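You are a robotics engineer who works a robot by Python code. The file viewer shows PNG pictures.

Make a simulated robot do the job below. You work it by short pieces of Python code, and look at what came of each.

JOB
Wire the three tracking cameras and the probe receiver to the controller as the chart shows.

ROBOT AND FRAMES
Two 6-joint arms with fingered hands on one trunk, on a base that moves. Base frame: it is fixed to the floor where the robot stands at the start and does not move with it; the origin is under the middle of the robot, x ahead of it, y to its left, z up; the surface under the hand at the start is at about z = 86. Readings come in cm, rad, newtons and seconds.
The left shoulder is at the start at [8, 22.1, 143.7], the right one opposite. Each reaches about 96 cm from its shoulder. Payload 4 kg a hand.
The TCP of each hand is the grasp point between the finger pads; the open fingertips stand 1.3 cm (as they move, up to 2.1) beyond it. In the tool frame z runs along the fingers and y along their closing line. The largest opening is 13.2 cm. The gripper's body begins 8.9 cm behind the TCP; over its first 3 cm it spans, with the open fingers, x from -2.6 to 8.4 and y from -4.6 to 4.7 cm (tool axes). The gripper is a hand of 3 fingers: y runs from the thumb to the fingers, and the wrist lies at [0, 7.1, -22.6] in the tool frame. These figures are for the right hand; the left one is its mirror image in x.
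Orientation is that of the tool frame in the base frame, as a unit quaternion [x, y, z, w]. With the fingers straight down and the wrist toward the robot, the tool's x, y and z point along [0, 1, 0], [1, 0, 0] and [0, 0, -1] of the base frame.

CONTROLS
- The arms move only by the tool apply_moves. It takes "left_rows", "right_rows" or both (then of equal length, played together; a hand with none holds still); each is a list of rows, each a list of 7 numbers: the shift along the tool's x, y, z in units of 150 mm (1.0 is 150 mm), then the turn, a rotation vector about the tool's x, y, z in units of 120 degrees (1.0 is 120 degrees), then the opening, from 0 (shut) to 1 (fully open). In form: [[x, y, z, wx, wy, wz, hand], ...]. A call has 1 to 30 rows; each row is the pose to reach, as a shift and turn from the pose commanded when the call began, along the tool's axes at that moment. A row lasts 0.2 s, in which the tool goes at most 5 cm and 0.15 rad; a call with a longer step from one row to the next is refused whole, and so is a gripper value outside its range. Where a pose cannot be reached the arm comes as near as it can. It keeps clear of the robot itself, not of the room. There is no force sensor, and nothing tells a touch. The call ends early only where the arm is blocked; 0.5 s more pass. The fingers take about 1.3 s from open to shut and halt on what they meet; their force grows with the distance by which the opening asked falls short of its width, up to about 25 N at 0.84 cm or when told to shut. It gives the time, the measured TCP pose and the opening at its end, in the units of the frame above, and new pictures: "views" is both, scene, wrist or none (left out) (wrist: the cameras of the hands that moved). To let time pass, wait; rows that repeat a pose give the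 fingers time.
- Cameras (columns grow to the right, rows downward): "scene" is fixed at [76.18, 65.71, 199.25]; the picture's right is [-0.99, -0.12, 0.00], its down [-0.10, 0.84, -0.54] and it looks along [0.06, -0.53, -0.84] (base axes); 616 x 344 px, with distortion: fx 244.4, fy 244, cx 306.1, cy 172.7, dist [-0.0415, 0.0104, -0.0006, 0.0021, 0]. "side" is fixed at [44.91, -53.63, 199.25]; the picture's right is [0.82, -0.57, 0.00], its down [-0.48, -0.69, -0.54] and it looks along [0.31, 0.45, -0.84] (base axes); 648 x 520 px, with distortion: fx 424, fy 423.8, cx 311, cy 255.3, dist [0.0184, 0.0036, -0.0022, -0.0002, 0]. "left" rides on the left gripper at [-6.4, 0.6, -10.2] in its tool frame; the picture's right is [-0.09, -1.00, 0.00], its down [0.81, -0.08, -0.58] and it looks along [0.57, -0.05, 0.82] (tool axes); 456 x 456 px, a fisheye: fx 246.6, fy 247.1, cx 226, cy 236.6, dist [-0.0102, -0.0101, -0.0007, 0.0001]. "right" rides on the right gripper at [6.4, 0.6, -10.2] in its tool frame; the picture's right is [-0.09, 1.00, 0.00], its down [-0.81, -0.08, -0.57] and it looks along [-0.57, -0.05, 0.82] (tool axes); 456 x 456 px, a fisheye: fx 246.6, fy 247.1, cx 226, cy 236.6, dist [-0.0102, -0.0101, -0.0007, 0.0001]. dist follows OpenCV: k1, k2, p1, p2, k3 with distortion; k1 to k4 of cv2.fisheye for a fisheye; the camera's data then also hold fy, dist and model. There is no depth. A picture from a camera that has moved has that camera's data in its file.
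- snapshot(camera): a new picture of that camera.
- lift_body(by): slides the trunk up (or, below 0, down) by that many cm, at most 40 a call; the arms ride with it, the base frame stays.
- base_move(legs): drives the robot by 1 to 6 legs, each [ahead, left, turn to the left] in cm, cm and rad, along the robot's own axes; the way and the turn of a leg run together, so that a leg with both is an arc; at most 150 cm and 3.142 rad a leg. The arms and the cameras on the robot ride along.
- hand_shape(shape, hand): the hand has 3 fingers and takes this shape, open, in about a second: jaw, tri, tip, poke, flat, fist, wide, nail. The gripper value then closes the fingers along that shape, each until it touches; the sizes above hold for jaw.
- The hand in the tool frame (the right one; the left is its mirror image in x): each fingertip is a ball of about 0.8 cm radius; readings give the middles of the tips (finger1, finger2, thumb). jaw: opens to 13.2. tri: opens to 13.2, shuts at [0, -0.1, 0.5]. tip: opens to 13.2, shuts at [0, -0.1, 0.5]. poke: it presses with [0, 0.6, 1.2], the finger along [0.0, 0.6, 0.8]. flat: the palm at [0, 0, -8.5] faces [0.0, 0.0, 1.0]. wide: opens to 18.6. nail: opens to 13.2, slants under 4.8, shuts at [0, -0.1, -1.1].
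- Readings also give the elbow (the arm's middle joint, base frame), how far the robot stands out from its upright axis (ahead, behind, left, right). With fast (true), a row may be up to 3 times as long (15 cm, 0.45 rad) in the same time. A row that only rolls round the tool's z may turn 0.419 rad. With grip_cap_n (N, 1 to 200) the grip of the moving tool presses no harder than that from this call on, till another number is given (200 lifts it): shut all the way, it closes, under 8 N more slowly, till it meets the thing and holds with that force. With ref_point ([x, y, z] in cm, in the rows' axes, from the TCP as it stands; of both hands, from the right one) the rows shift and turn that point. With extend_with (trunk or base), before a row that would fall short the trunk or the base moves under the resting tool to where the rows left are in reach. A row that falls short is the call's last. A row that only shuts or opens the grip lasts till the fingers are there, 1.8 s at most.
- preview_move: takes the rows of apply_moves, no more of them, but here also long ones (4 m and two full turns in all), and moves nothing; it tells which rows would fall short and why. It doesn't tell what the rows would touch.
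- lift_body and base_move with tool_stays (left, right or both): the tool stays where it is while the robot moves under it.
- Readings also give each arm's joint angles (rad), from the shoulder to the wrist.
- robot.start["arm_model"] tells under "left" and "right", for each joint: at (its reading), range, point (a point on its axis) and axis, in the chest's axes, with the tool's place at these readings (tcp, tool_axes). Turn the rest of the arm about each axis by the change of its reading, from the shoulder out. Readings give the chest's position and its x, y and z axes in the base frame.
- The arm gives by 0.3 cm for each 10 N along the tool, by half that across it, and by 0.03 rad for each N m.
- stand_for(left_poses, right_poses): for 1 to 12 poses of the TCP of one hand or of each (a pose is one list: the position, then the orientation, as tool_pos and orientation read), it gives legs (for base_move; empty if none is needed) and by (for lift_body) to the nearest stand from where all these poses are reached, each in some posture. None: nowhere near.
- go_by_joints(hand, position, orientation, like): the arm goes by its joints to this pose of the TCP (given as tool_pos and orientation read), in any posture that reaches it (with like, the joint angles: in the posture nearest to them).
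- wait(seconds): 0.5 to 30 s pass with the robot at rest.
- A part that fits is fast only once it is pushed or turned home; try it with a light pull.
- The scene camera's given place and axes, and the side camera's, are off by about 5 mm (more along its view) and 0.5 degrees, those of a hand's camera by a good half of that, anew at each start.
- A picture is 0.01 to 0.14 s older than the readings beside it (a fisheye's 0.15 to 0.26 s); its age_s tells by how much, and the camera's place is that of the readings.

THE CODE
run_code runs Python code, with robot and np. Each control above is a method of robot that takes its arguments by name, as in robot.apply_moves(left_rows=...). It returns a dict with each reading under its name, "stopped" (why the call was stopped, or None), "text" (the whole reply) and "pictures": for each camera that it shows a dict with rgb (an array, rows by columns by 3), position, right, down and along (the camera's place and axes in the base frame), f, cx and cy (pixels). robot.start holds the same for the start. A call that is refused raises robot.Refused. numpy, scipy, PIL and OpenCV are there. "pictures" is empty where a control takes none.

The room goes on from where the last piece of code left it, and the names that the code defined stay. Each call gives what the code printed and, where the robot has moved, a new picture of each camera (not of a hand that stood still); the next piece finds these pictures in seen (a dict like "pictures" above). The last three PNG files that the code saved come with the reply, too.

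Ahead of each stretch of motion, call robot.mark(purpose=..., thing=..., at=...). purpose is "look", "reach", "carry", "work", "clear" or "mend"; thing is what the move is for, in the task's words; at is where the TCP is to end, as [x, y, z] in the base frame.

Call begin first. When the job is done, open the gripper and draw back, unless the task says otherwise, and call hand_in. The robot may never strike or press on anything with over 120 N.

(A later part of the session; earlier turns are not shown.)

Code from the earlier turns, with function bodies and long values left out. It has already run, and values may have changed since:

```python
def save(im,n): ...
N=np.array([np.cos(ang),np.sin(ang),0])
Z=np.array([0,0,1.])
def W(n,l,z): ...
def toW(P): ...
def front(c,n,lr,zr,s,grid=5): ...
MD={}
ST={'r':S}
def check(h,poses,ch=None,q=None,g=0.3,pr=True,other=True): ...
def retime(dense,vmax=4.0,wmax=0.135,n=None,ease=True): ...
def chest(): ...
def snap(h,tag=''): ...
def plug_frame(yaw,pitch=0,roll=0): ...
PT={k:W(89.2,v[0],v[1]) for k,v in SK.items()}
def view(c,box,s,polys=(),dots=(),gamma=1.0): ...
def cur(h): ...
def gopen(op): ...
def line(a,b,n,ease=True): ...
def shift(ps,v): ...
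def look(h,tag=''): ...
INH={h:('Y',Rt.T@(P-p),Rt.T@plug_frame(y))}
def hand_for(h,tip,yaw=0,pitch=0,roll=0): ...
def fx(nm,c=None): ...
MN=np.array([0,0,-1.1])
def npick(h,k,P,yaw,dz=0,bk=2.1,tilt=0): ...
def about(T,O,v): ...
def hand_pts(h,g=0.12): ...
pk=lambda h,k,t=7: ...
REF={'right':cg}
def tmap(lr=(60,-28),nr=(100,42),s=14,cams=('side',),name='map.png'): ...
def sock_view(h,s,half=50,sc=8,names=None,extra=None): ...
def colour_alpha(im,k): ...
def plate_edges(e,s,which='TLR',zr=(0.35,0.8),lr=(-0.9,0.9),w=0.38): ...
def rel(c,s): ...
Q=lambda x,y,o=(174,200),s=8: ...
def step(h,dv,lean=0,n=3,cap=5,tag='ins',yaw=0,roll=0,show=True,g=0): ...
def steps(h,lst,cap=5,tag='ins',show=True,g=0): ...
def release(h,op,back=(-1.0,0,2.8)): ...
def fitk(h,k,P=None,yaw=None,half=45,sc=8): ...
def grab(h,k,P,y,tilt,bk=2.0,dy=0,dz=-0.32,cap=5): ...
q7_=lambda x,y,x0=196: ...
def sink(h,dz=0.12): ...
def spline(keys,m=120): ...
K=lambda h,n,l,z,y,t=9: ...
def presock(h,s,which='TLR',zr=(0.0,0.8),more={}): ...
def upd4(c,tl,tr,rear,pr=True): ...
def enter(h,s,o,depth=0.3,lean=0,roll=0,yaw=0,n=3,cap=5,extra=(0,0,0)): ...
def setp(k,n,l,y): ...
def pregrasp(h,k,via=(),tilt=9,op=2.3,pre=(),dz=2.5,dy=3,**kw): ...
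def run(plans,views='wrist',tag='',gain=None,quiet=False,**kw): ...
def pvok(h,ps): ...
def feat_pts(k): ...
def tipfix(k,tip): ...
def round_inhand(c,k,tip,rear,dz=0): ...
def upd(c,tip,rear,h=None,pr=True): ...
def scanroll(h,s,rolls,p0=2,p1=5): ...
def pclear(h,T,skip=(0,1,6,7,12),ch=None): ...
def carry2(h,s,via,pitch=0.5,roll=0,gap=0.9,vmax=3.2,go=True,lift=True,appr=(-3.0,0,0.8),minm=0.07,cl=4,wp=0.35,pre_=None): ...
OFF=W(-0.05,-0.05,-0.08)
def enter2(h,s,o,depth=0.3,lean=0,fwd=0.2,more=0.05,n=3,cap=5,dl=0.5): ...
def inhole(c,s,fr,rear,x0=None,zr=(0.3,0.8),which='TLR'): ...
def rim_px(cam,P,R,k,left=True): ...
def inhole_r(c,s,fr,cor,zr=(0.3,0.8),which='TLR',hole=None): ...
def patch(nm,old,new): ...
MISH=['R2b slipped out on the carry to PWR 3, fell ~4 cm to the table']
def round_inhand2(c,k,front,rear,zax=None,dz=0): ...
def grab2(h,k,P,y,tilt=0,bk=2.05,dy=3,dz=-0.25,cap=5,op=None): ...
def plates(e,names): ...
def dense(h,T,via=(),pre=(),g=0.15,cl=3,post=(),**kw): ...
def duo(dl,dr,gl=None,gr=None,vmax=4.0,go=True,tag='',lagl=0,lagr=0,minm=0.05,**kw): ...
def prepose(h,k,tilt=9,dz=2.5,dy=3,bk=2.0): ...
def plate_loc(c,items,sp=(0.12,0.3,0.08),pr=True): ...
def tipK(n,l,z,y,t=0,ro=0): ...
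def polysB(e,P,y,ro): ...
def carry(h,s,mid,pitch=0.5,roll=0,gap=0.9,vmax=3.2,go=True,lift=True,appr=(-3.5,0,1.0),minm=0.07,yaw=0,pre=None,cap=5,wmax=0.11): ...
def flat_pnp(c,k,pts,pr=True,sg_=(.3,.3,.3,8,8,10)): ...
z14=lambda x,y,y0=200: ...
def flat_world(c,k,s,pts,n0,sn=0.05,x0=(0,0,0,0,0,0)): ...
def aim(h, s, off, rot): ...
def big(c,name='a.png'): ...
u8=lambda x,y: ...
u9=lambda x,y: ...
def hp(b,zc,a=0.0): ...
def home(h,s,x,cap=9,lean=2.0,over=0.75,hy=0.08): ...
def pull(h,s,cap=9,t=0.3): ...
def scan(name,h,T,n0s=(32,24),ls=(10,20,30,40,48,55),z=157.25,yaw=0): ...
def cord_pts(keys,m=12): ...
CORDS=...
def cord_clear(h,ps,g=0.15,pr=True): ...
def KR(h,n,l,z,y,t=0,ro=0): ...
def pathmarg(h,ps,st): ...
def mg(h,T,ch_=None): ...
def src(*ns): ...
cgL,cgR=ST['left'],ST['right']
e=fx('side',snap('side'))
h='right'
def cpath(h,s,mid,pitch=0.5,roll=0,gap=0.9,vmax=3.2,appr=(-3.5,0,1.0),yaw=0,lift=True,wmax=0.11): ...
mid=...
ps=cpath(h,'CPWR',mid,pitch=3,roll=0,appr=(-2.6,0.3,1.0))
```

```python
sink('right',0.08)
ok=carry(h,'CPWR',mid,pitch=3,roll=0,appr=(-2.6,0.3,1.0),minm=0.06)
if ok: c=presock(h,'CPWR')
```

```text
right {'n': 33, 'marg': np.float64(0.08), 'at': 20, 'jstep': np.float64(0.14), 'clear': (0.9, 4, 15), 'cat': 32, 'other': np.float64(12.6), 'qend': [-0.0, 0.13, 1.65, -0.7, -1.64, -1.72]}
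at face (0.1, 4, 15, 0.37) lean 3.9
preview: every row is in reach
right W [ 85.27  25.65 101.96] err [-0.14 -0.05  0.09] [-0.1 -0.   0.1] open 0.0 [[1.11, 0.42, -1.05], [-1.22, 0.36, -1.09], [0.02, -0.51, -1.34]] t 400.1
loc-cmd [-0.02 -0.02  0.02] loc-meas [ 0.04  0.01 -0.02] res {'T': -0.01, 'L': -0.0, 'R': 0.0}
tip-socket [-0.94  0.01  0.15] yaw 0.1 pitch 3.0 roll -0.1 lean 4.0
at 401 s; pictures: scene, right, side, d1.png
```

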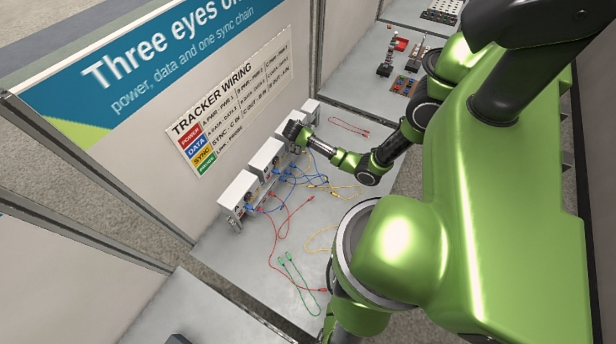

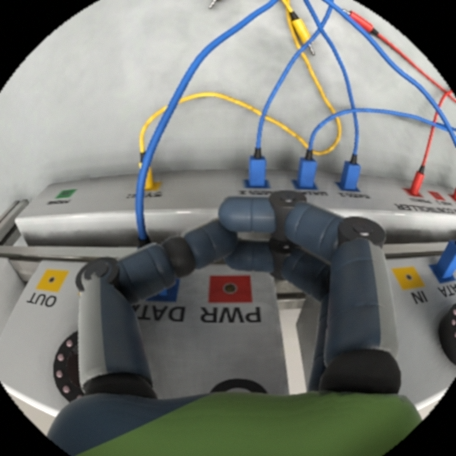

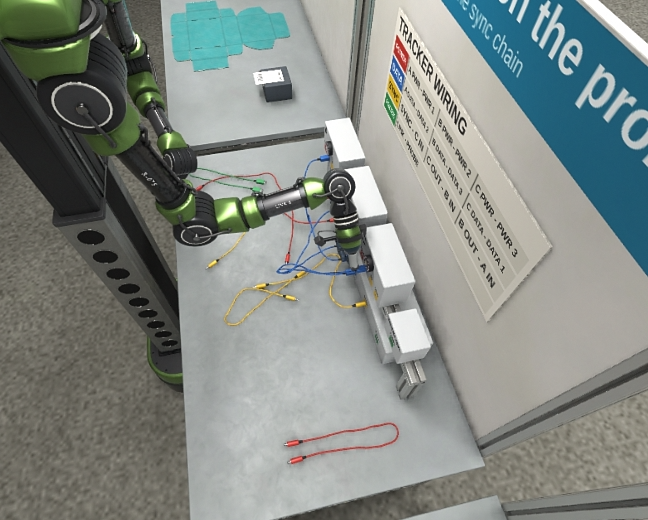

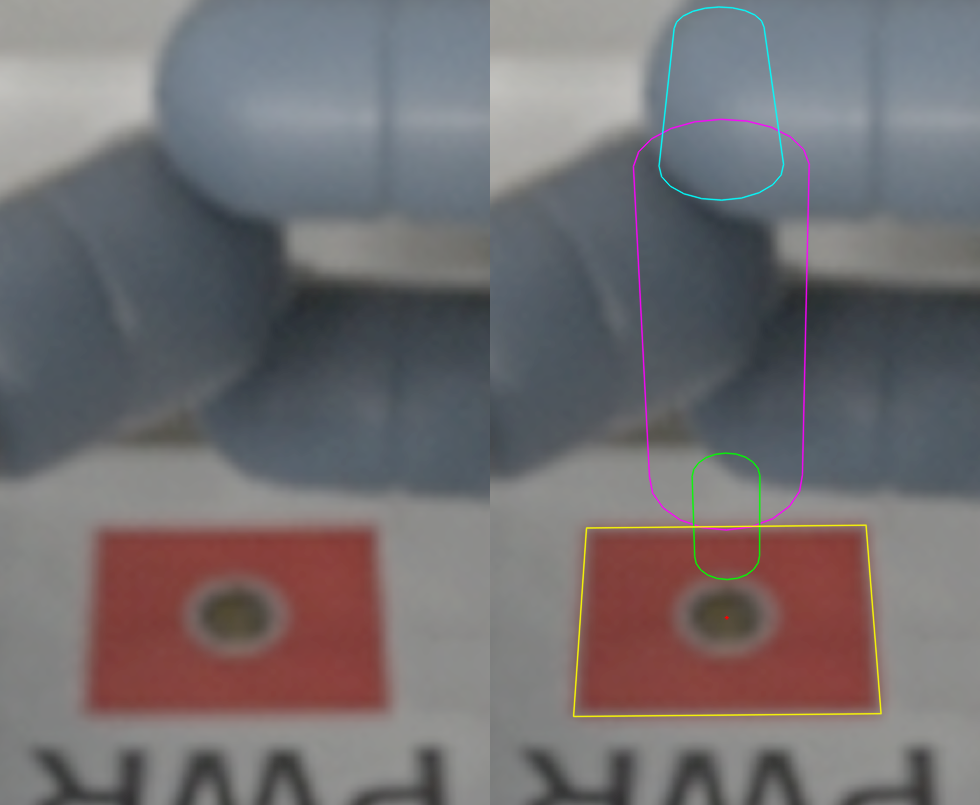

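```python
MISH.append('R2a slipped out of the right hand near the start of its carry to C PWR') if isinstance(MISH,list) else None
tmap((80,20),(94,56),26,cams=('side',),name='map.png')
tmap((80,20),(94,56),26,cams=('scene',),name='map2.png')
save(view(ST['right'],(256,0,456,230),5,gamma=0.8),'a.png')
```

```text
at 405 s; pictures: map.png, map2.png, a.png
```

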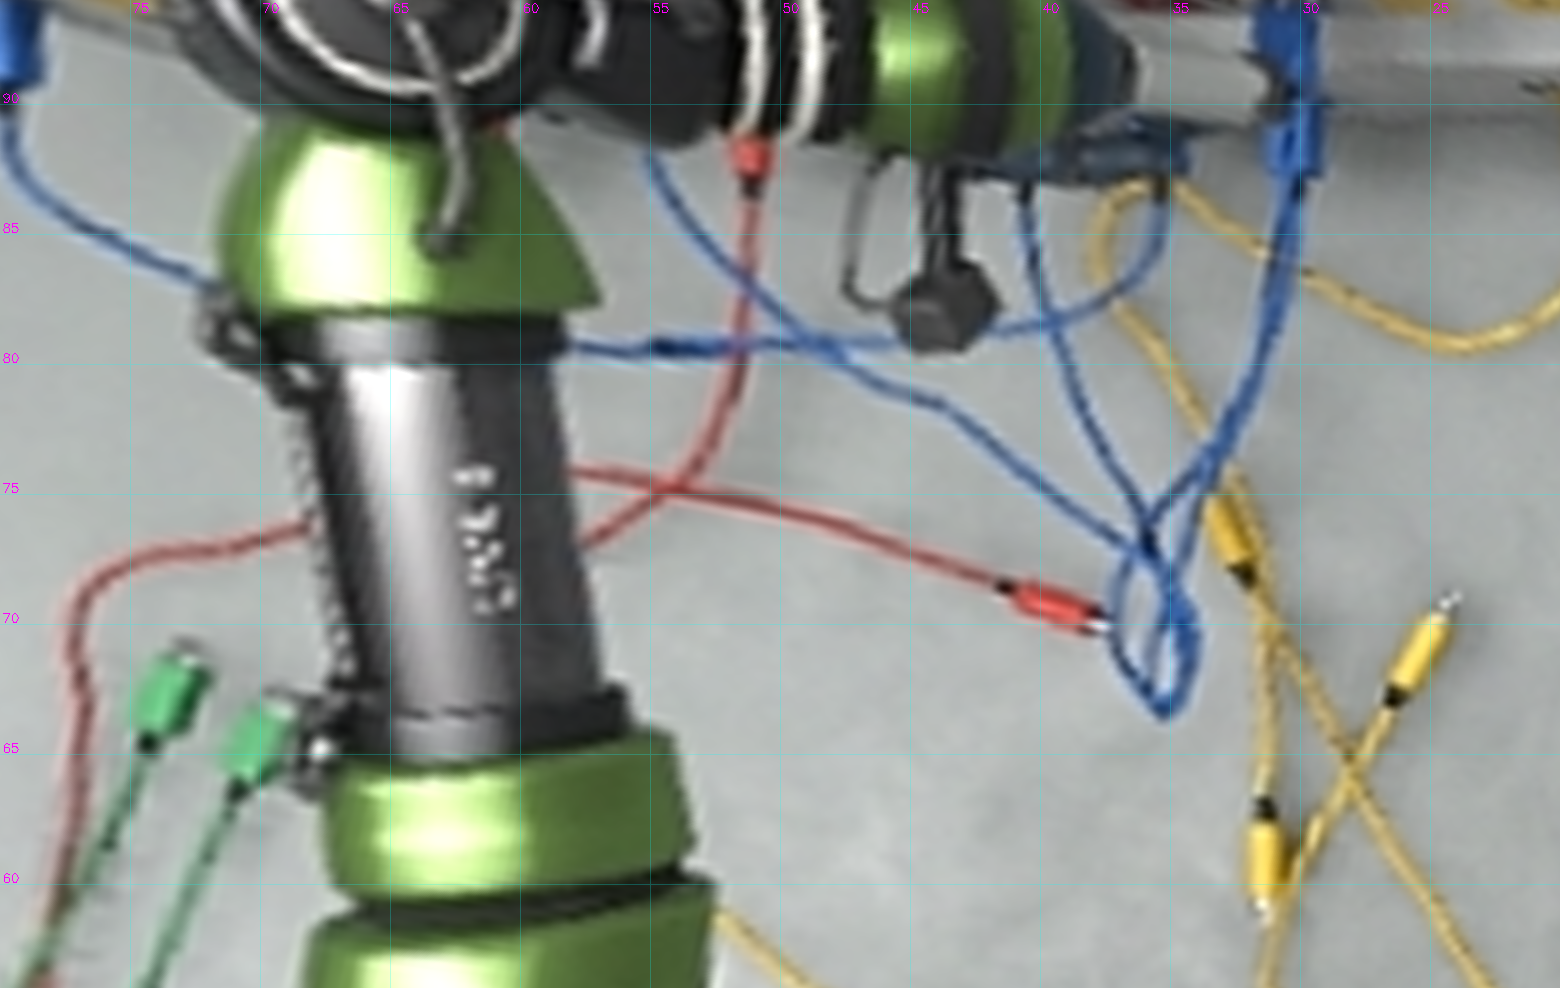

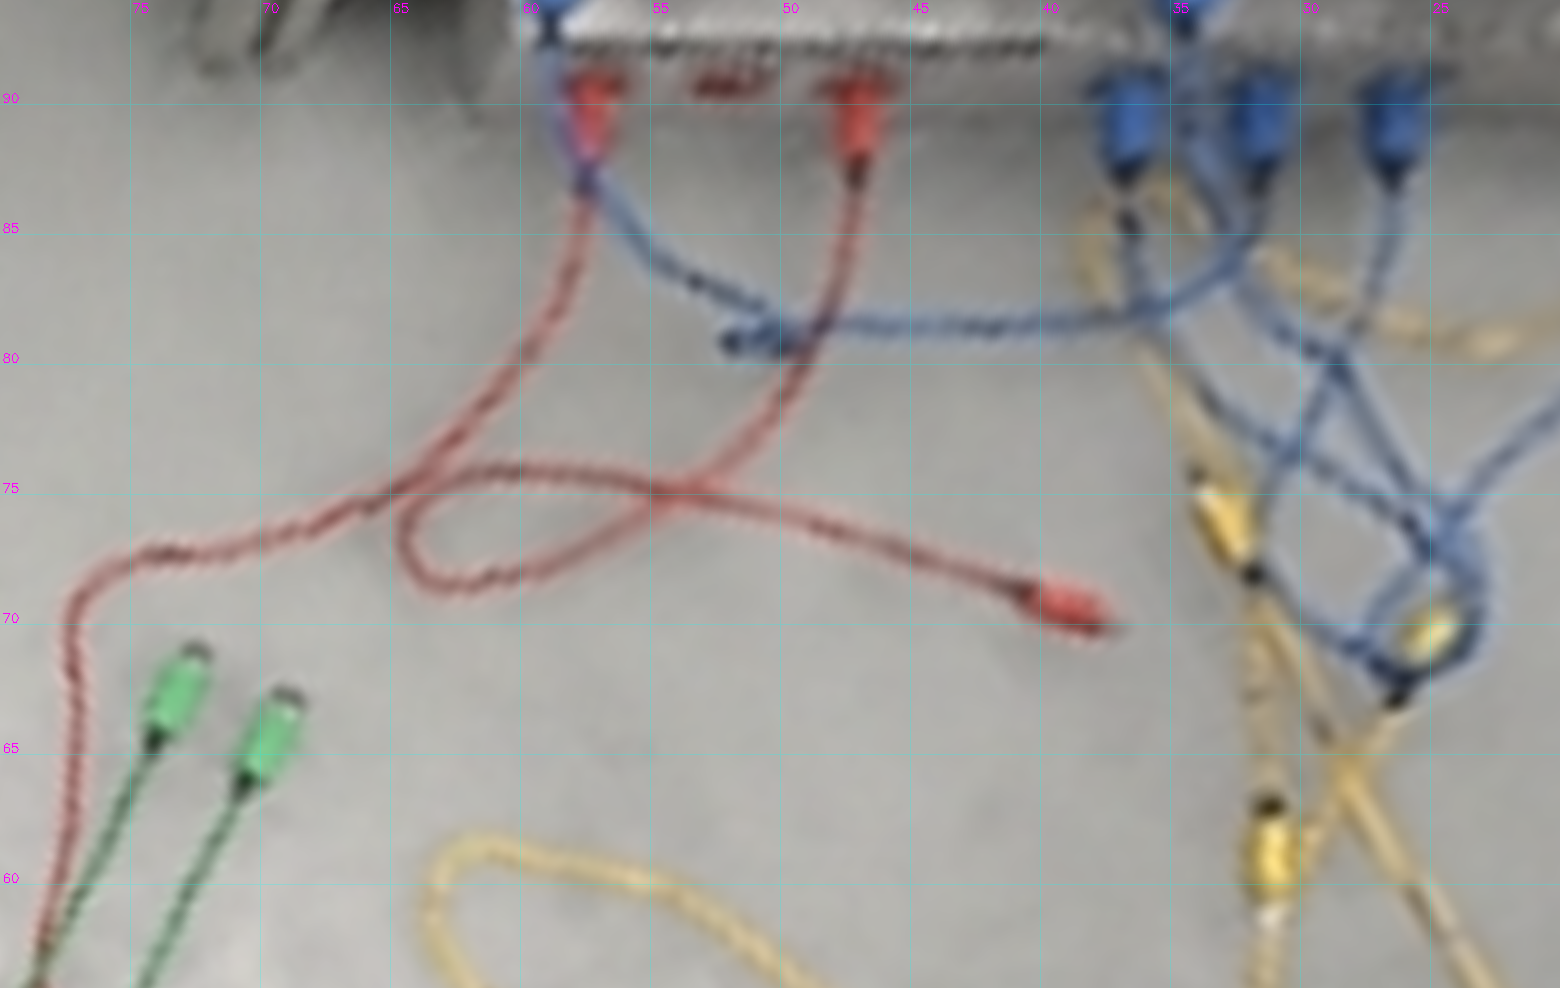

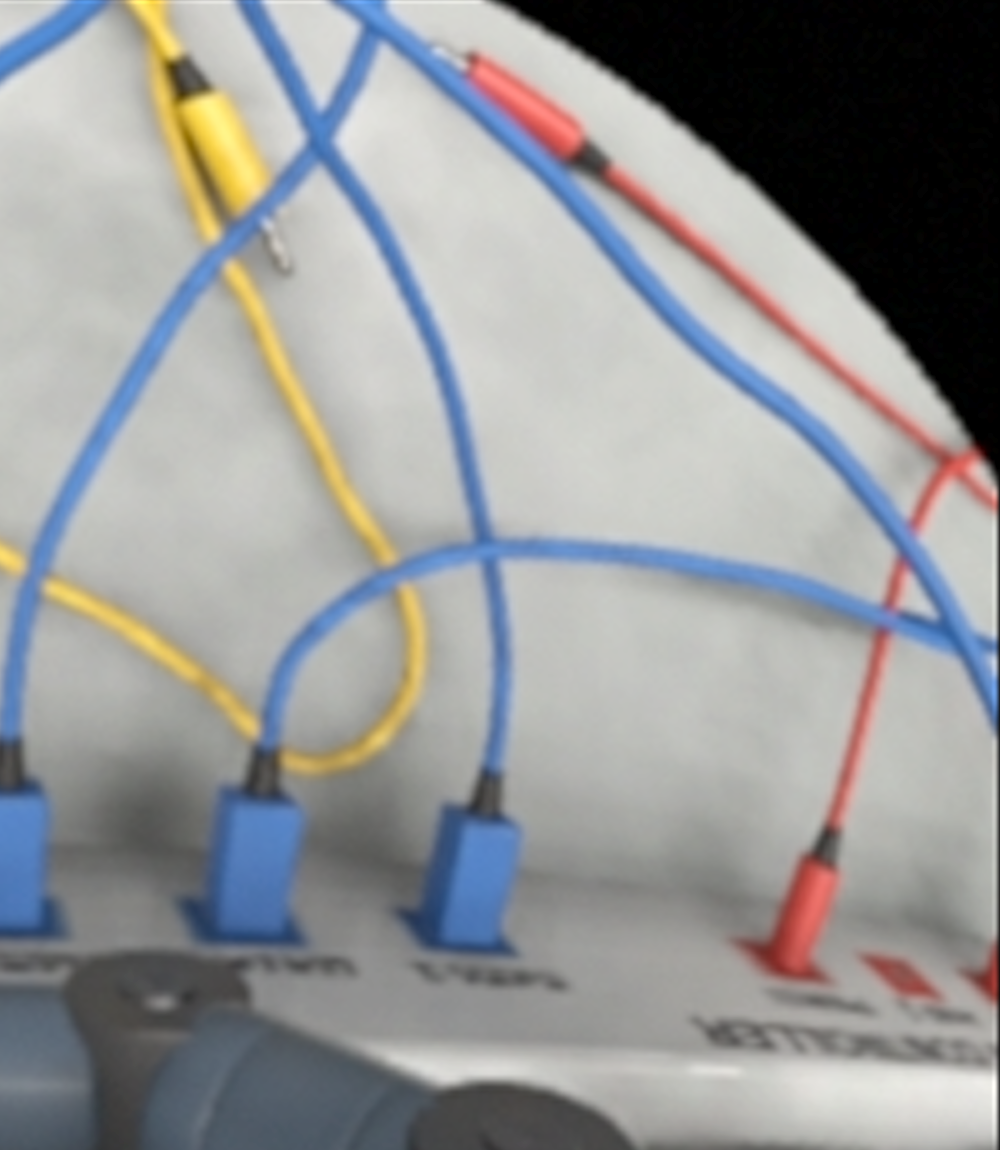

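```python
c1=ST['left']; c2=look('left')
save(np.hstack([view(x,(196,200,266,305),7,gamma=0.6) for x in (cgL,c1,c2)]),'d1.png')
setp('R2a',70.5,39.3,-106); h='right'; ch=chest()
for (n_,l_,z_) in ((70,40,88),(66,40,90),(64,39,94),(64,38,98),(66,36,101),(70,33,104),(76,29,105)):
    print((n_,l_,z_))
    for y_ in (-105,-85,-65,-45,-25,0):
        print('   ',y_,[[round(float(mg(h,KR(h,n_,l_,z_,y_,t,ro))),2) for ro in (0,10,20,30)] for t in (0,15,30)])
```

```text
(70, 40, 88)
    -105 [[-0.01, 0.13, 0.29, 0.48], [-0.05, 0.07, 0.2, 0.35], [-0.07, 0.01, 0.12, 0.23]]
    -85 [[-0.06, 0.08, 0.25, 0.45], [-0.07, 0.05, 0.2, 0.38], [-0.09, 0.01, 0.14, 0.28]]
    -65 [[-0.05, 0.08, 0.25, 0.45], [-0.05, 0.09, 0.26, 0.45], [-0.05, 0.07, 0.21, 0.38]]
    -45 [[0.0, 0.14, 0.3, 0.48], [0.04, 0.18, 0.36, 0.56], [0.05, 0.19, 0.35, 0.54]]
    -25 [[0.11, 0.23, 0.38, 0.52], [0.18, 0.33, 0.5, 0.68], [0.23, 0.38, 0.56, 0.76]]
    0 [[0.3, 0.41, 0.51, 0.59], [0.44, 0.58, 0.71, 0.82], [0.55, 0.72, 0.75, 0.72]]
(66, 40, 90)
    -105 [[-0.07, 0.08, 0.26, 0.45], [-0.12, 0.01, 0.15, 0.3], [-0.17, -0.07, 0.05, 0.17]]
    -85 [[-0.12, 0.03, 0.21, 0.42], [-0.15, -0.01, 0.15, 0.34], [-0.18, -0.07, 0.06, 0.21]]
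    -65 [[-0.13, 0.02, 0.21, 0.42], [-0.12, 0.02, 0.2, 0.41], [-0.14, -0.01, 0.14, 0.31]]
    -45 [[-0.07, 0.07, 0.25, 0.44], [-0.04, 0.11, 0.3, 0.52], [-0.04, 0.11, 0.28, 0.47]]
    -25 [[0.03, 0.17, 0.33, 0.48], [0.1, 0.26, 0.45, 0.65], [0.13, 0.29, 0.48, 0.65]]
    0 [[0.22, 0.34, 0.46, 0.55], [0.35, 0.51, 0.67, 0.71], [0.44, 0.63, 0.64, 0.61]]
(64, 39, 94)
    -105 [[-0.18, -0.02, 0.16, 0.36], [-0.24, -0.11, 0.05, 0.2], [-0.3, -0.19, -0.07, 0.05]]
    -85 [[-0.24, -0.08, 0.11, 0.33], [-0.27, -0.12, 0.05, 0.24], [-0.31, -0.19, -0.05, 0.1]]
    -65 [[-0.24, -0.08, 0.11, 0.33], [-0.24, -0.08, 0.1, 0.32], [-0.26, -0.12, 0.04, 0.21]]
    -45 [[-0.18, -0.03, 0.16, 0.36], [-0.15, 0.02, 0.21, 0.44], [-0.14, 0.0, 0.18, 0.38]]
    -25 [[-0.07, 0.08, 0.24, 0.4], [0.01, 0.17, 0.36, 0.57], [0.03, 0.2, 0.4, 0.56]]
    0 [[0.13, 0.26, 0.37, 0.46], [0.27, 0.43, 0.58, 0.58], [0.36, 0.55, 0.54, 0.51]]
(64, 38, 98)
    -105 [[-0.3, -0.14, 0.04, 0.24], [-0.36, -0.22, -0.07, 0.09], [-0.42, -0.31, -0.19, -0.06]]
    -85 [[-0.36, -0.2, -0.0, 0.22], [-0.38, -0.23, -0.06, 0.14], [-0.42, -0.3, -0.15, 0.0]]
    -65 [[-0.35, -0.19, 0.0, 0.23], [-0.34, -0.18, 0.0, 0.22], [-0.36, -0.22, -0.06, 0.12]]
    -45 [[-0.28, -0.13, 0.05, 0.25], [-0.24, -0.07, 0.12, 0.35], [-0.23, -0.08, 0.1, 0.31]]
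    -25 [[-0.15, -0.01, 0.14, 0.29], [-0.07, 0.09, 0.28, 0.44], [-0.03, 0.14, 0.33, 0.46]]
    0 [[0.06, 0.18, 0.28, 0.35], [0.21, 0.37, 0.45, 0.45], [0.32, 0.48, 0.45, 0.45]]
(66, 36, 101)
    -105 [[-0.41, -0.26, -0.08, 0.13], [-0.46, -0.32, -0.17, 0.0], [-0.51, -0.4, -0.27, -0.14]]
    -85 [[-0.45, -0.3, -0.11, 0.12], [-0.47, -0.32, -0.14, 0.06], [-0.5, -0.37, -0.22, -0.06]]
    -65 [[-0.43, -0.27, -0.09, 0.13], [-0.4, -0.25, -0.06, 0.16], [-0.4, -0.27, -0.1, 0.09]]
    -45 [[-0.33, -0.19, -0.03, 0.16], [-0.27, -0.12, 0.07, 0.28], [-0.24, -0.09, 0.08, 0.29]]
    -25 [[-0.18, -0.06, 0.07, 0.2], [-0.08, 0.07, 0.24, 0.37], [-0.01, 0.15, 0.34, 0.38]]
    0 [[0.05, 0.14, 0.21, 0.26], [0.23, 0.35, 0.39, 0.39], [0.37, 0.4, 0.37, 0.37]]
(70, 33, 104)
    -105 [[-0.51, -0.37, -0.2, 0.0], [-0.55, -0.42, -0.27, -0.09], [-0.59, -0.48, -0.35, -0.21]]
    -85 [[-0.54, -0.39, -0.22, -0.01], [-0.53, -0.39, -0.23, -0.03], [-0.54, -0.41, -0.27, -0.1]]
    -65 [[-0.48, -0.35, -0.18, 0.01], [-0.43, -0.3, -0.13, 0.08], [-0.4, -0.28, -0.12, 0.06]]
    -45 [[-0.35, -0.24, -0.1, 0.05], [-0.27, -0.14, 0.02, 0.21], [-0.2, -0.07, 0.09, 0.29]]
    -25 [[-0.19, -0.1, 0.0, 0.1], [-0.05, 0.06, 0.19, 0.32], [0.06, 0.19, 0.36, 0.34]]
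    0 [[0.07, 0.11, 0.15, 0.17], [0.27, 0.34, 0.37, 0.39], [0.39, 0.35, 0.33, 0.34]]
(76, 29, 105)
    -105 [[-0.53, -0.4, -0.25, -0.06], [-0.55, -0.43, -0.29, -0.12], [-0.57, -0.46, -0.34, -0.19]]
    -85 [[-0.53, -0.4, -0.25, -0.06], [-0.5, -0.38, -0.23, -0.05], [-0.48, -0.37, -0.24, -0.07]]
    -65 [[-0.44, -0.33, -0.2, -0.03], [-0.38, -0.26, -0.12, 0.06], [-0.32, -0.21, -0.07, 0.1]]
    -45 [[-0.3, -0.21, -0.11, 0.01], [-0.19, -0.09, 0.03, 0.18], [-0.1, 0.01, 0.15, 0.31]]
    -25 [[-0.12, -0.06, 0.01, 0.08], [0.03, 0.11, 0.2, 0.28], [0.18, 0.28, 0.4, 0.42]]
    0 [[0.14, 0.15, 0.16, 0.15], [0.35, 0.37, 0.38, 0.37], [0.46, 0.43, 0.42, 0.44]]
at 407 s; pictures: d1.png
```

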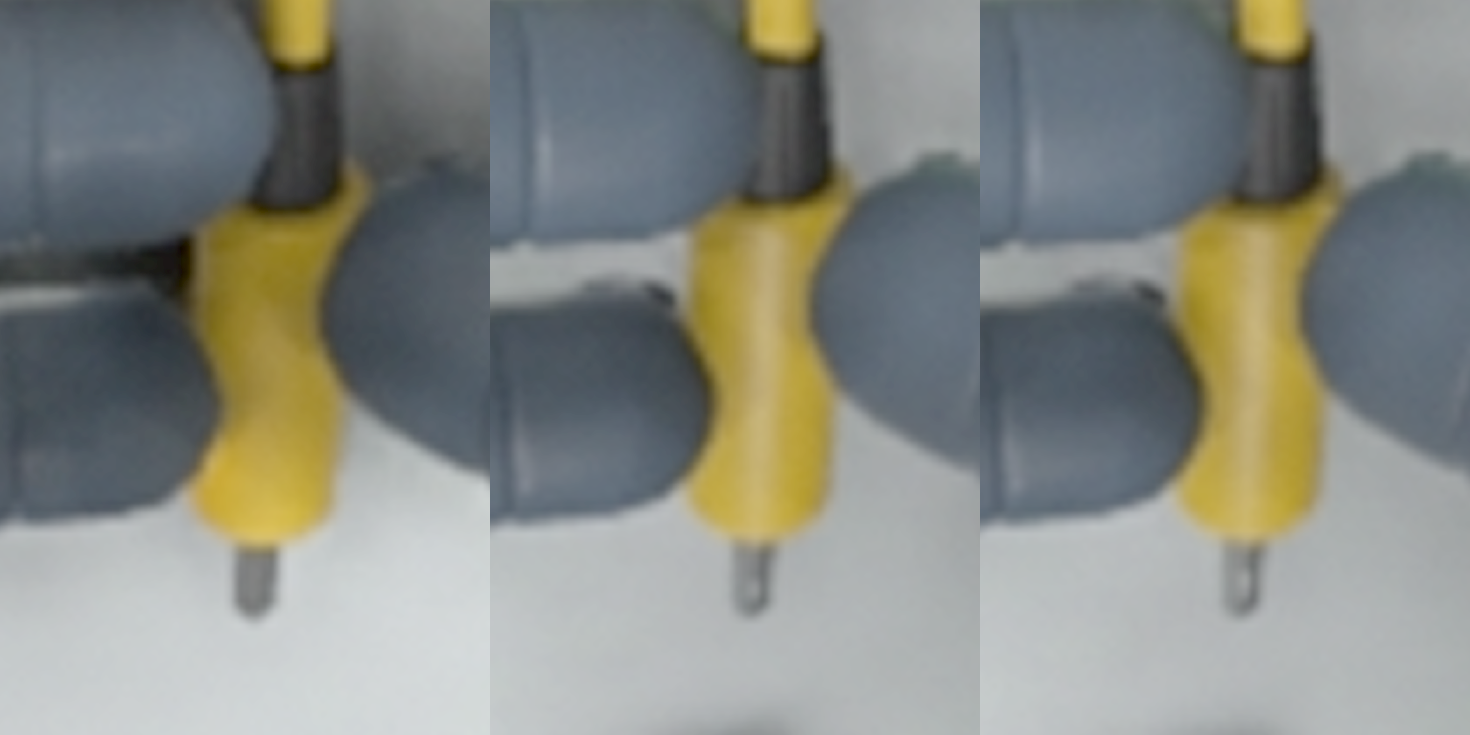

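```python
kw=dict(n0s=(32,26,20),ls=(25,35,40,45,50,55))
scan('R2a pick r4','right',KR('right',70.8,40.2,86.8,-103,1,4),**kw)
scan('mid -70    ','right',KR('right',64,39,92,-70,5,15),**kw)
scan('CPWR       ','right',hand_for('right',PT['CPWR'],0,3,0),**kw)
scan('BIN        ','left',hand_for('left',PT['BIN'],0,3,0),**kw)
scan('BIN home   ','left',hand_for('left',PT['BIN']+1.2*N,0,8,0),**kw)
scan('Y1a turn   ','left',KR('left',52,60,90,30,3,-12),**kw)
scan('Ga         ','left',pk('left','Ga',9),**kw)
scan('Gb         ','right',pk('right','Gb',9),**kw)
scan('Gb         ','left',pk('left','Gb',9),**kw)
setp('Y1b',47.3,42.4,-143)
scan('Y1b        ','left',pk('left','Y1b',2),**kw)
scan('Y1b        ','right',pk('right','Y1b',2),**kw)
print(MD['right']['rg'])
```

```text
R2a pick r4 r | n0=32:  0.20  0.27  0.20  0.15  0.10  0.06 | n0=26: -1.00  0.33  0.24  0.18  0.13  0.09 | n0=20: -1.00 -1.00  0.06  0.25  0.21  0.17
mid -70     r | n0=32:  0.13  0.06  0.04  0.03  0.04  0.05 | n0=26:  0.15  0.06  0.03  0.02  0.02  0.04 | n0=20:  0.21  0.09  0.06  0.04  0.03  0.04
CPWR        r | n0=32:  0.07  0.12  0.17  0.23  0.30  0.37 | n0=26:  0.18  0.21  0.25  0.30  0.35  0.42 | n0=20:  0.07  0.33  0.35  0.39  0.44  0.49
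BIN         l | n0=32:  0.14  0.06  0.04  0.05  0.08  0.10 | n0=26:  0.22  0.16  0.16  0.19 -0.10 -1.00 | n0=20:  0.33  0.31  0.06 -1.00 -1.00 -1.00
BIN home    l | n0=32:  0.21  0.12  0.10  0.10  0.13  0.12 | n0=26:  0.29  0.23  0.22  0.24 -0.04 -1.00 | n0=20:  0.39  0.34  0.10 -1.00 -1.00 -1.00
Y1a turn    l | n0=32:  0.58  0.48  0.32  0.21  0.13  0.08 | n0=26:  0.61  0.41  0.29  0.20  0.12  0.08 | n0=20:  0.52  0.35  0.27  0.19  0.13  0.09
Ga          l | n0=32:  0.42  0.81  0.76  0.74  0.74  0.73 | n0=26:  0.61  0.94  0.90  0.89  0.88  0.76 | n0=20:  0.75  0.96  1.00  0.99  0.89  0.80
Gb          r | n0=32: -1.00 -1.00 -1.00 -1.00 -1.00  0.16 | n0=26: -1.00 -1.00 -1.00 -1.00 -1.00 -1.00 | n0=20: -1.00 -1.00 -1.00 -1.00 -1.00 -1.00
Gb          l | n0=32:  0.39  0.73  0.70  0.69  0.72  0.66 | n0=26:  0.59  0.87  0.84  0.84  0.84  0.71 | n0=20:  0.74  1.02  1.00  0.96  0.86  0.76
Y1b         l | n0=32:  0.35  0.29  0.50  0.49  0.45  0.42 | n0=26:  0.48  0.29 -0.14  0.11  0.25  0.34 | n0=20:  0.62  0.58  0.24 -0.02 -0.07  0.07
Y1b         r | n0=32:  0.63  0.75  0.81  0.70  0.62  0.51 | n0=26:  0.78  0.76  0.69  0.61  0.51  0.39 | n0=20:  0.70  0.67  0.59  0.51  0.42  0.31
[[-1.8675   1.8675 ]
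 [-1.15192  2.16421]
 [ 0.03491  2.56563]
 [-2.86234  2.86234]
 [-2.00713  2.00713]
 [-3.00197  3.00197]]
at 407 s; pictures: none, as the robot has not moved
```

```python
h='right'; ch=chest()
def rpose(h,k,P,y,tilt=0,bk=2.25,dz=0,dy=3,ro=0):
    s=1 if h=='right' else -1; T=npick(h,k[0],P,y,dz+1.2*np.sin(np.radians(tilt)),bk,tilt); Qm=T[0]+T[1]@MN
    return about(about(T,Qm,plug_frame(y)[:,0]*ro),Qm,Z*dy*s)
T=rpose(h,'R2a',PT['R2a']-OFF,-106,1,2.25,2.0,3,9)
keys=[cur(h),shift(cur(h),W(-3,0.4,1.2)),KR(h,76,31,105.8,4,10,0),KR(h,70.5,40,102,5,12,2),KR(h,69,44,95.5,-12,8,8),KR(h,69.5,43.5,91.5,-50,4,17),KR(h,70.3,42,89.8,-80,2,15),T]
ps=retime(spline(keys),4,0.135); d=check(h,ps,g=0.15); cord_clear(h,ps); l=pvok(h,ps)
if d and d['marg']>0.05 and d['clear'][0]>0.5 and 'every row' in l:
    robot.mark(purpose='mend',thing='red power plug that slipped',at=T[0].tolist())
    g=np.r_[0,0,np.linspace(0.06,gopen(1.9),4),[gopen(1.9)]*(len(ps)-6)]; g[2:6]=gopen(1.9)
    r=run({h:(ps,g)},tag='preR2a'); P,y=fitk(h,'R2a')
```

```text
right {'n': 23, 'marg': np.float64(0.07), 'at': 22, 'jstep': np.float64(0.14), 'clear': (1.9, 8, 12), 'cat': 21, 'other': np.float64(14.2), 'qend': [-0.2, -0.06, 1.5, 0.22, -1.93, 0.47]}
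{'B1': (3.3, 22, 19), 'B2': (1.3, 0, 13), 'B3': (5.0, 22, 2)} of 23
preview: every row is in reach
right W [71.05 40.26 88.03] err [0.09 0.11 0.06] [-0.  -0.   0.1] open 1.95  t 413.6
plug moved by [-0.09 -0.13] yaw -112.2 rms 0.213 1024
crop origin 176 183 scale 8
at 414 s; pictures: scene, right, side, d1.png
```

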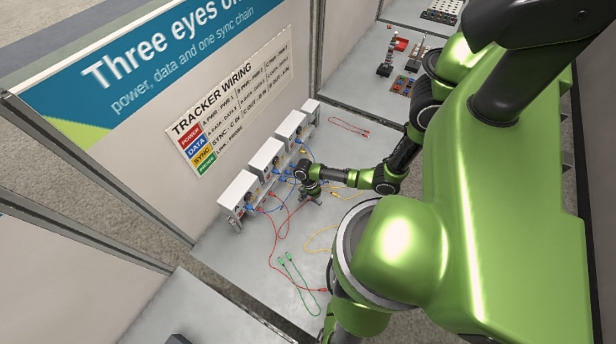

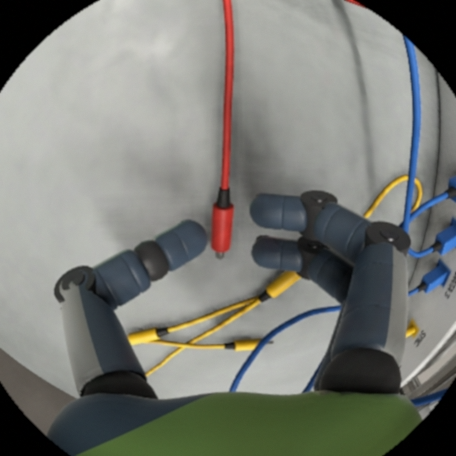

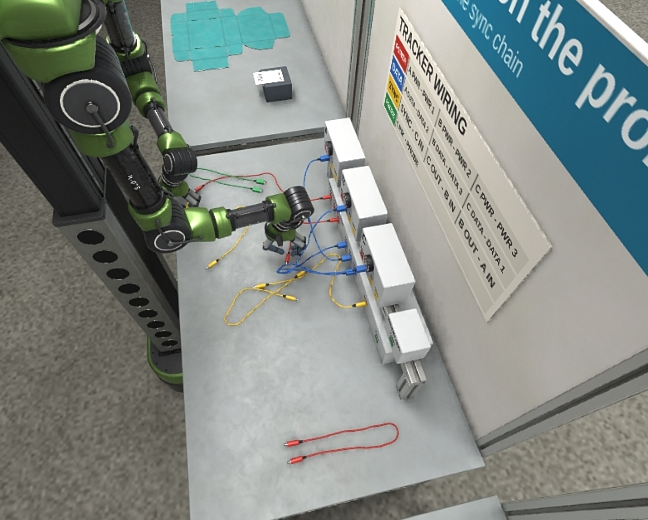

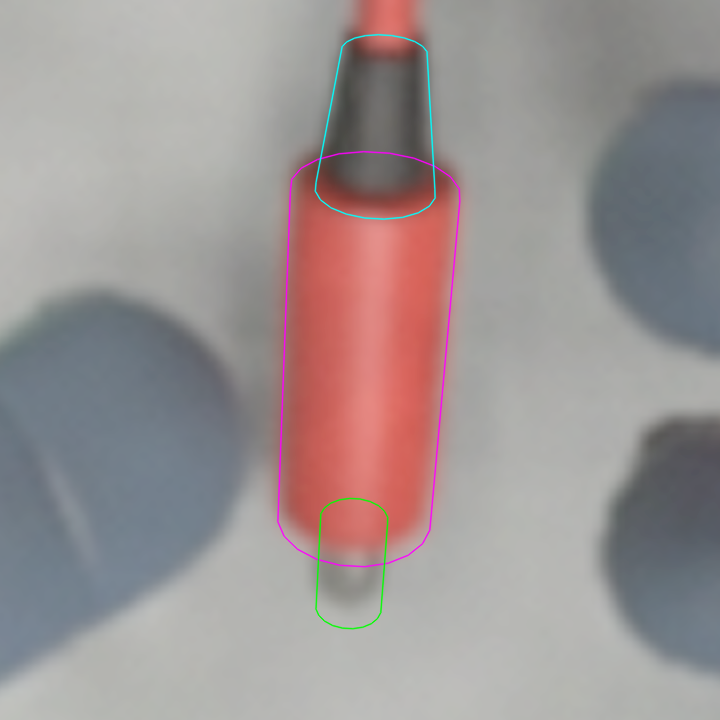

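```python
P2=P-plug_frame(y)[:,0]*0.06
T=rpose(h,'R2a',P2,y,0,2.25,-0.36,4,2.5); print(mg(h,T),mg(h,shift(T,Z*0.7)))
robot.mark(purpose='mend',thing='red power plug that slipped',at=T[0].tolist())
r=run({h:(line(cur(h),T,3),None)},tag='down'); cd=ST[h]
r=run({h:([T]*3,0)},tag='shut',grip_cap_n=5); cgR=ST[h]; REF[h]=cgR
T1=shift(about(T,T[0]+T[1]@MN,plug_frame(y)[:,0]*1.5),Z*0.75)
r=run({h:(line(T,T1,3),0)},tag='lift',grip_cap_n=5); c1=ST[h]
save(np.hstack([view(x,(196,200,266,305),7,gamma=0.6) for x in (cd,cgR,c1)]),'d1.png')
```

```text
0.07968998984320663 0.05837415385556488
right W [70.87 40.12 85.82] err [0.   0.04 0.24] [ 0.  -0.1 -0. ] open 1.97  t 414.7
right W [70.84 40.08 85.69] err [-0.03  0.    0.11] [ 0.1  0.1 -0.1] open 0.73 [[1.19, 1.03, -1.19], [-1.2, 1.08, -1.05], [-0.02, -1.17, -1.24]] t 415.8
right W [70.95 40.11 86.38] err [0.06 0.04 0.05] [ 0.2  0.1 -0.2] open 0.66 [[1.19, 1.03, -1.19], [-1.2, 1.08, -1.05], [-0.02, -1.17, -1.24]] t 416.9
at 417 s; pictures: scene, right, side, d1.png
```

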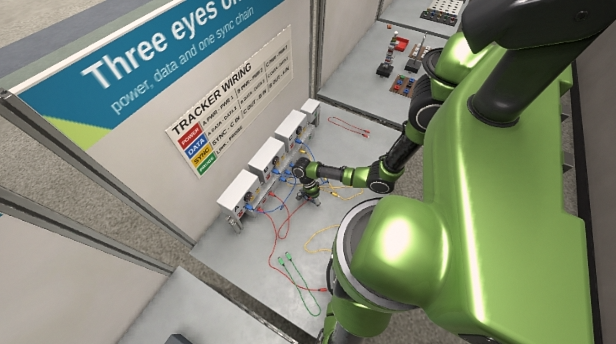

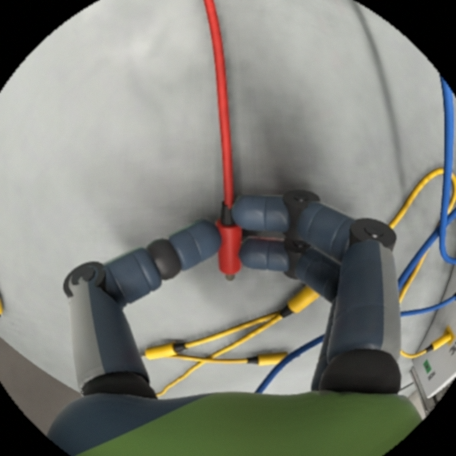

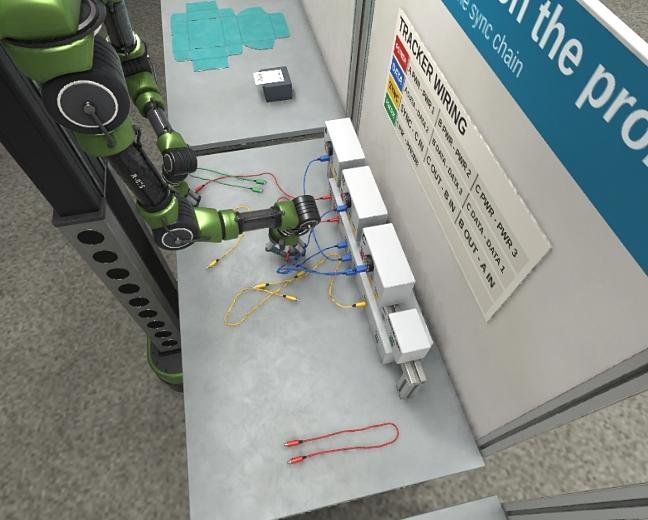

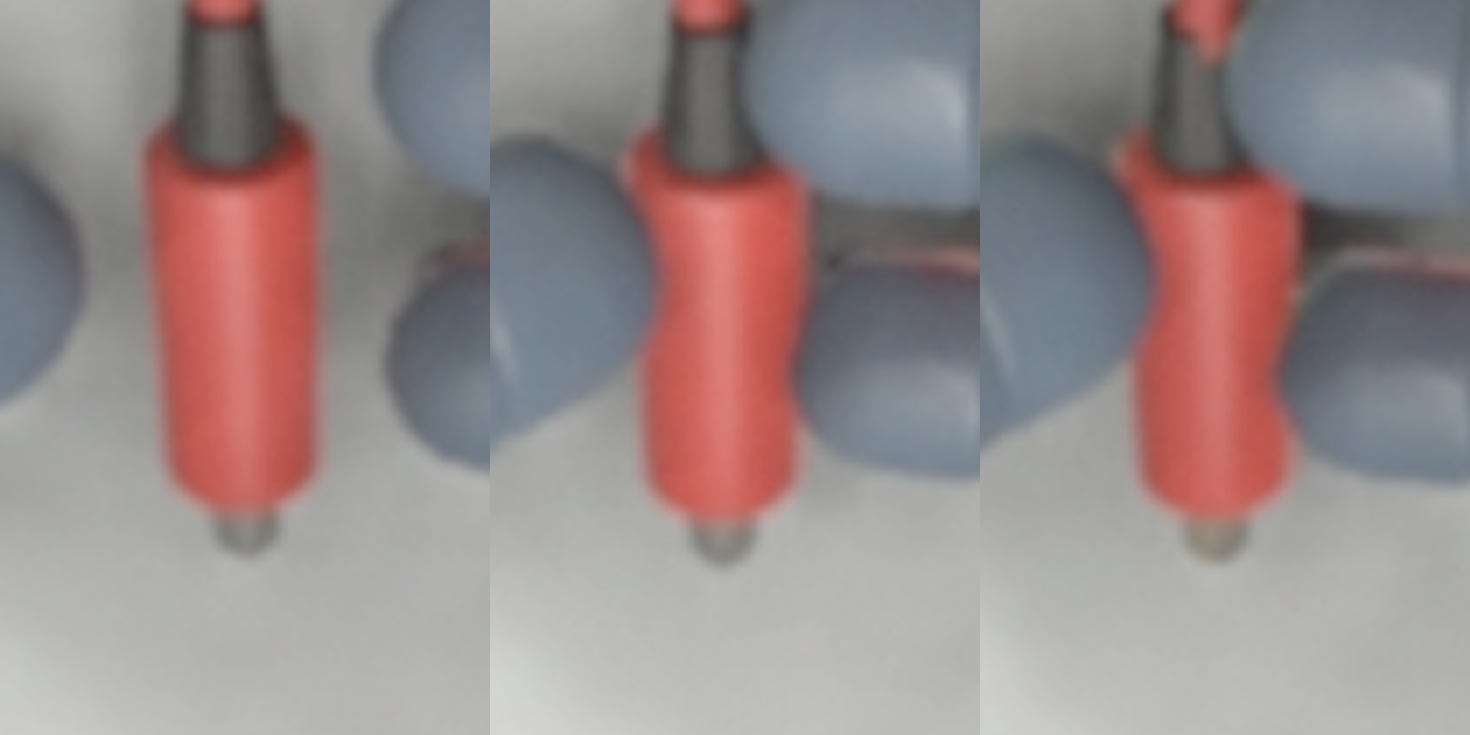

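```python
INH['right']=round_inhand2(cgR,'R',q7_(720,521),q7_(714,186))
T2=shift(about(T1,T1[0]+T1[1]@MN,plug_frame(y)[:,0]*2),Z*0.3)
r=run({h:(line(T1,T2,3),0)},tag='firm',grip_cap_n=10); c2=ST[h]
save(np.hstack([view(x,(196,200,266,305),7,gamma=0.6) for x in (cgR,c1,c2)]),'d1.png')
```

```text
len 2.71 mid [-0.73 -0.1  -1.02] front [-2.08 -0.2  -1.03] dir [-0.997 -0.077 -0.004]
right W [70.92 40.17 86.57] err [-0.    0.12 -0.06] [ 0.2  0.  -0.2] open 0.67 [[1.19, 1.03, -1.19], [-1.2, 1.08, -1.05], [-0.02, -1.17, -1.24]] t 417.7
at 418 s; pictures: scene, side, d1.png
```

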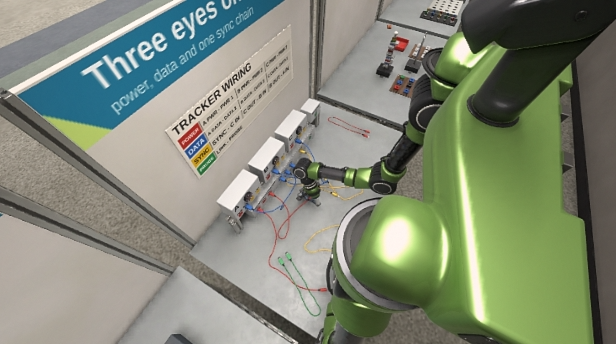

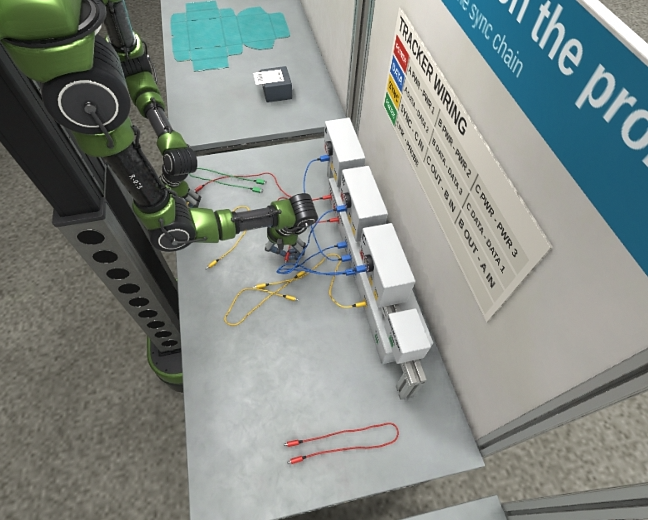

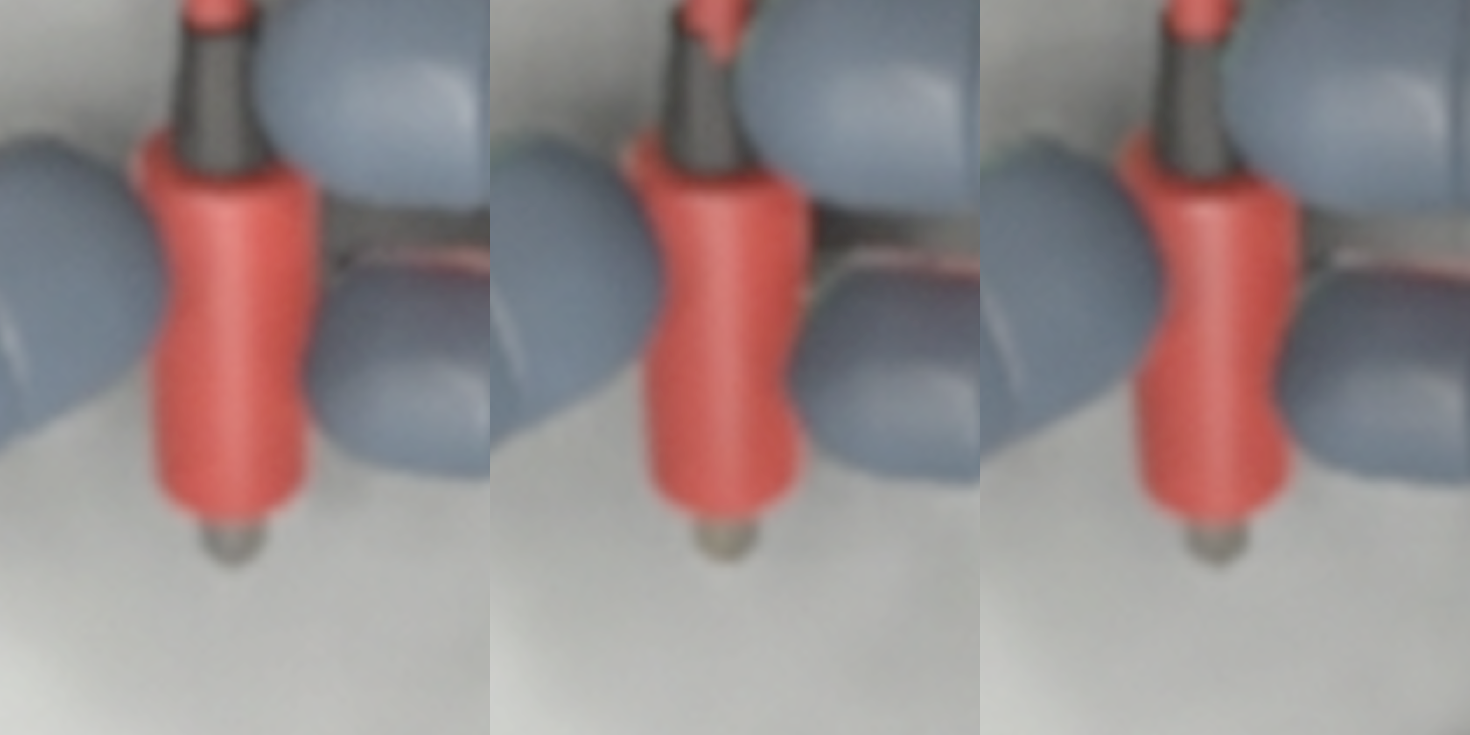

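```python
keys=[cur(h),KR(h,67,39,88.3,-100,2,13),KR(h,62.5,38,89.3,-80,5,19),KR(h,59.5,36.5,91.5,-58,11,22),KR(h,59.5,34.5,95,-38,20,20)]
ps=retime(spline(keys),2.5,0.10); d=check(h,ps,g=0.05); cord_clear(h,ps,g=0.05); l=pvok(h,ps)
if d and d['marg']>0.05 and d['clear'][0]>0.2 and 'every row' in l:
    robot.mark(purpose='carry',thing='red power plug to camera C PWR',at=ps[-1][0].tolist())
    r=run({h:(ps,0)},tag='draw',grip_cap_n=10); c3=ST[h]
    save(np.hstack([view(x,(196,200,266,305),7,gamma=0.6) for x in (c2,c3)]),'d1.png')
    tmap((85,15),(94,44),20,cams=('scene',),name='map2.png')
```

```text
right {'n': 15, 'marg': np.float64(0.1), 'at': 0, 'jstep': np.float64(0.09), 'clear': (0.8, 8, 12), 'cat': 0, 'other': np.float64(14.0), 'qend': [-0.43, -0.63, 2.06, -0.41, -1.65, -0.28]}
{'B1': (3.4, 0, 19), 'B2': (3.9, 0, 9), 'B3': (5.3, 0, 3)} of 15
preview: every row is in reach
right W [59.82 34.59 94.05] err [-0.2   0.04  0.02] [ 0.3 -0.2 -0.2] open 0.67 [[1.19, 1.03, -1.19], [-1.2, 1.08, -1.05], [0.0, -1.08, -1.41]] t 421.0
at 421 s; pictures: scene, right, side, d1.png, map2.png
```

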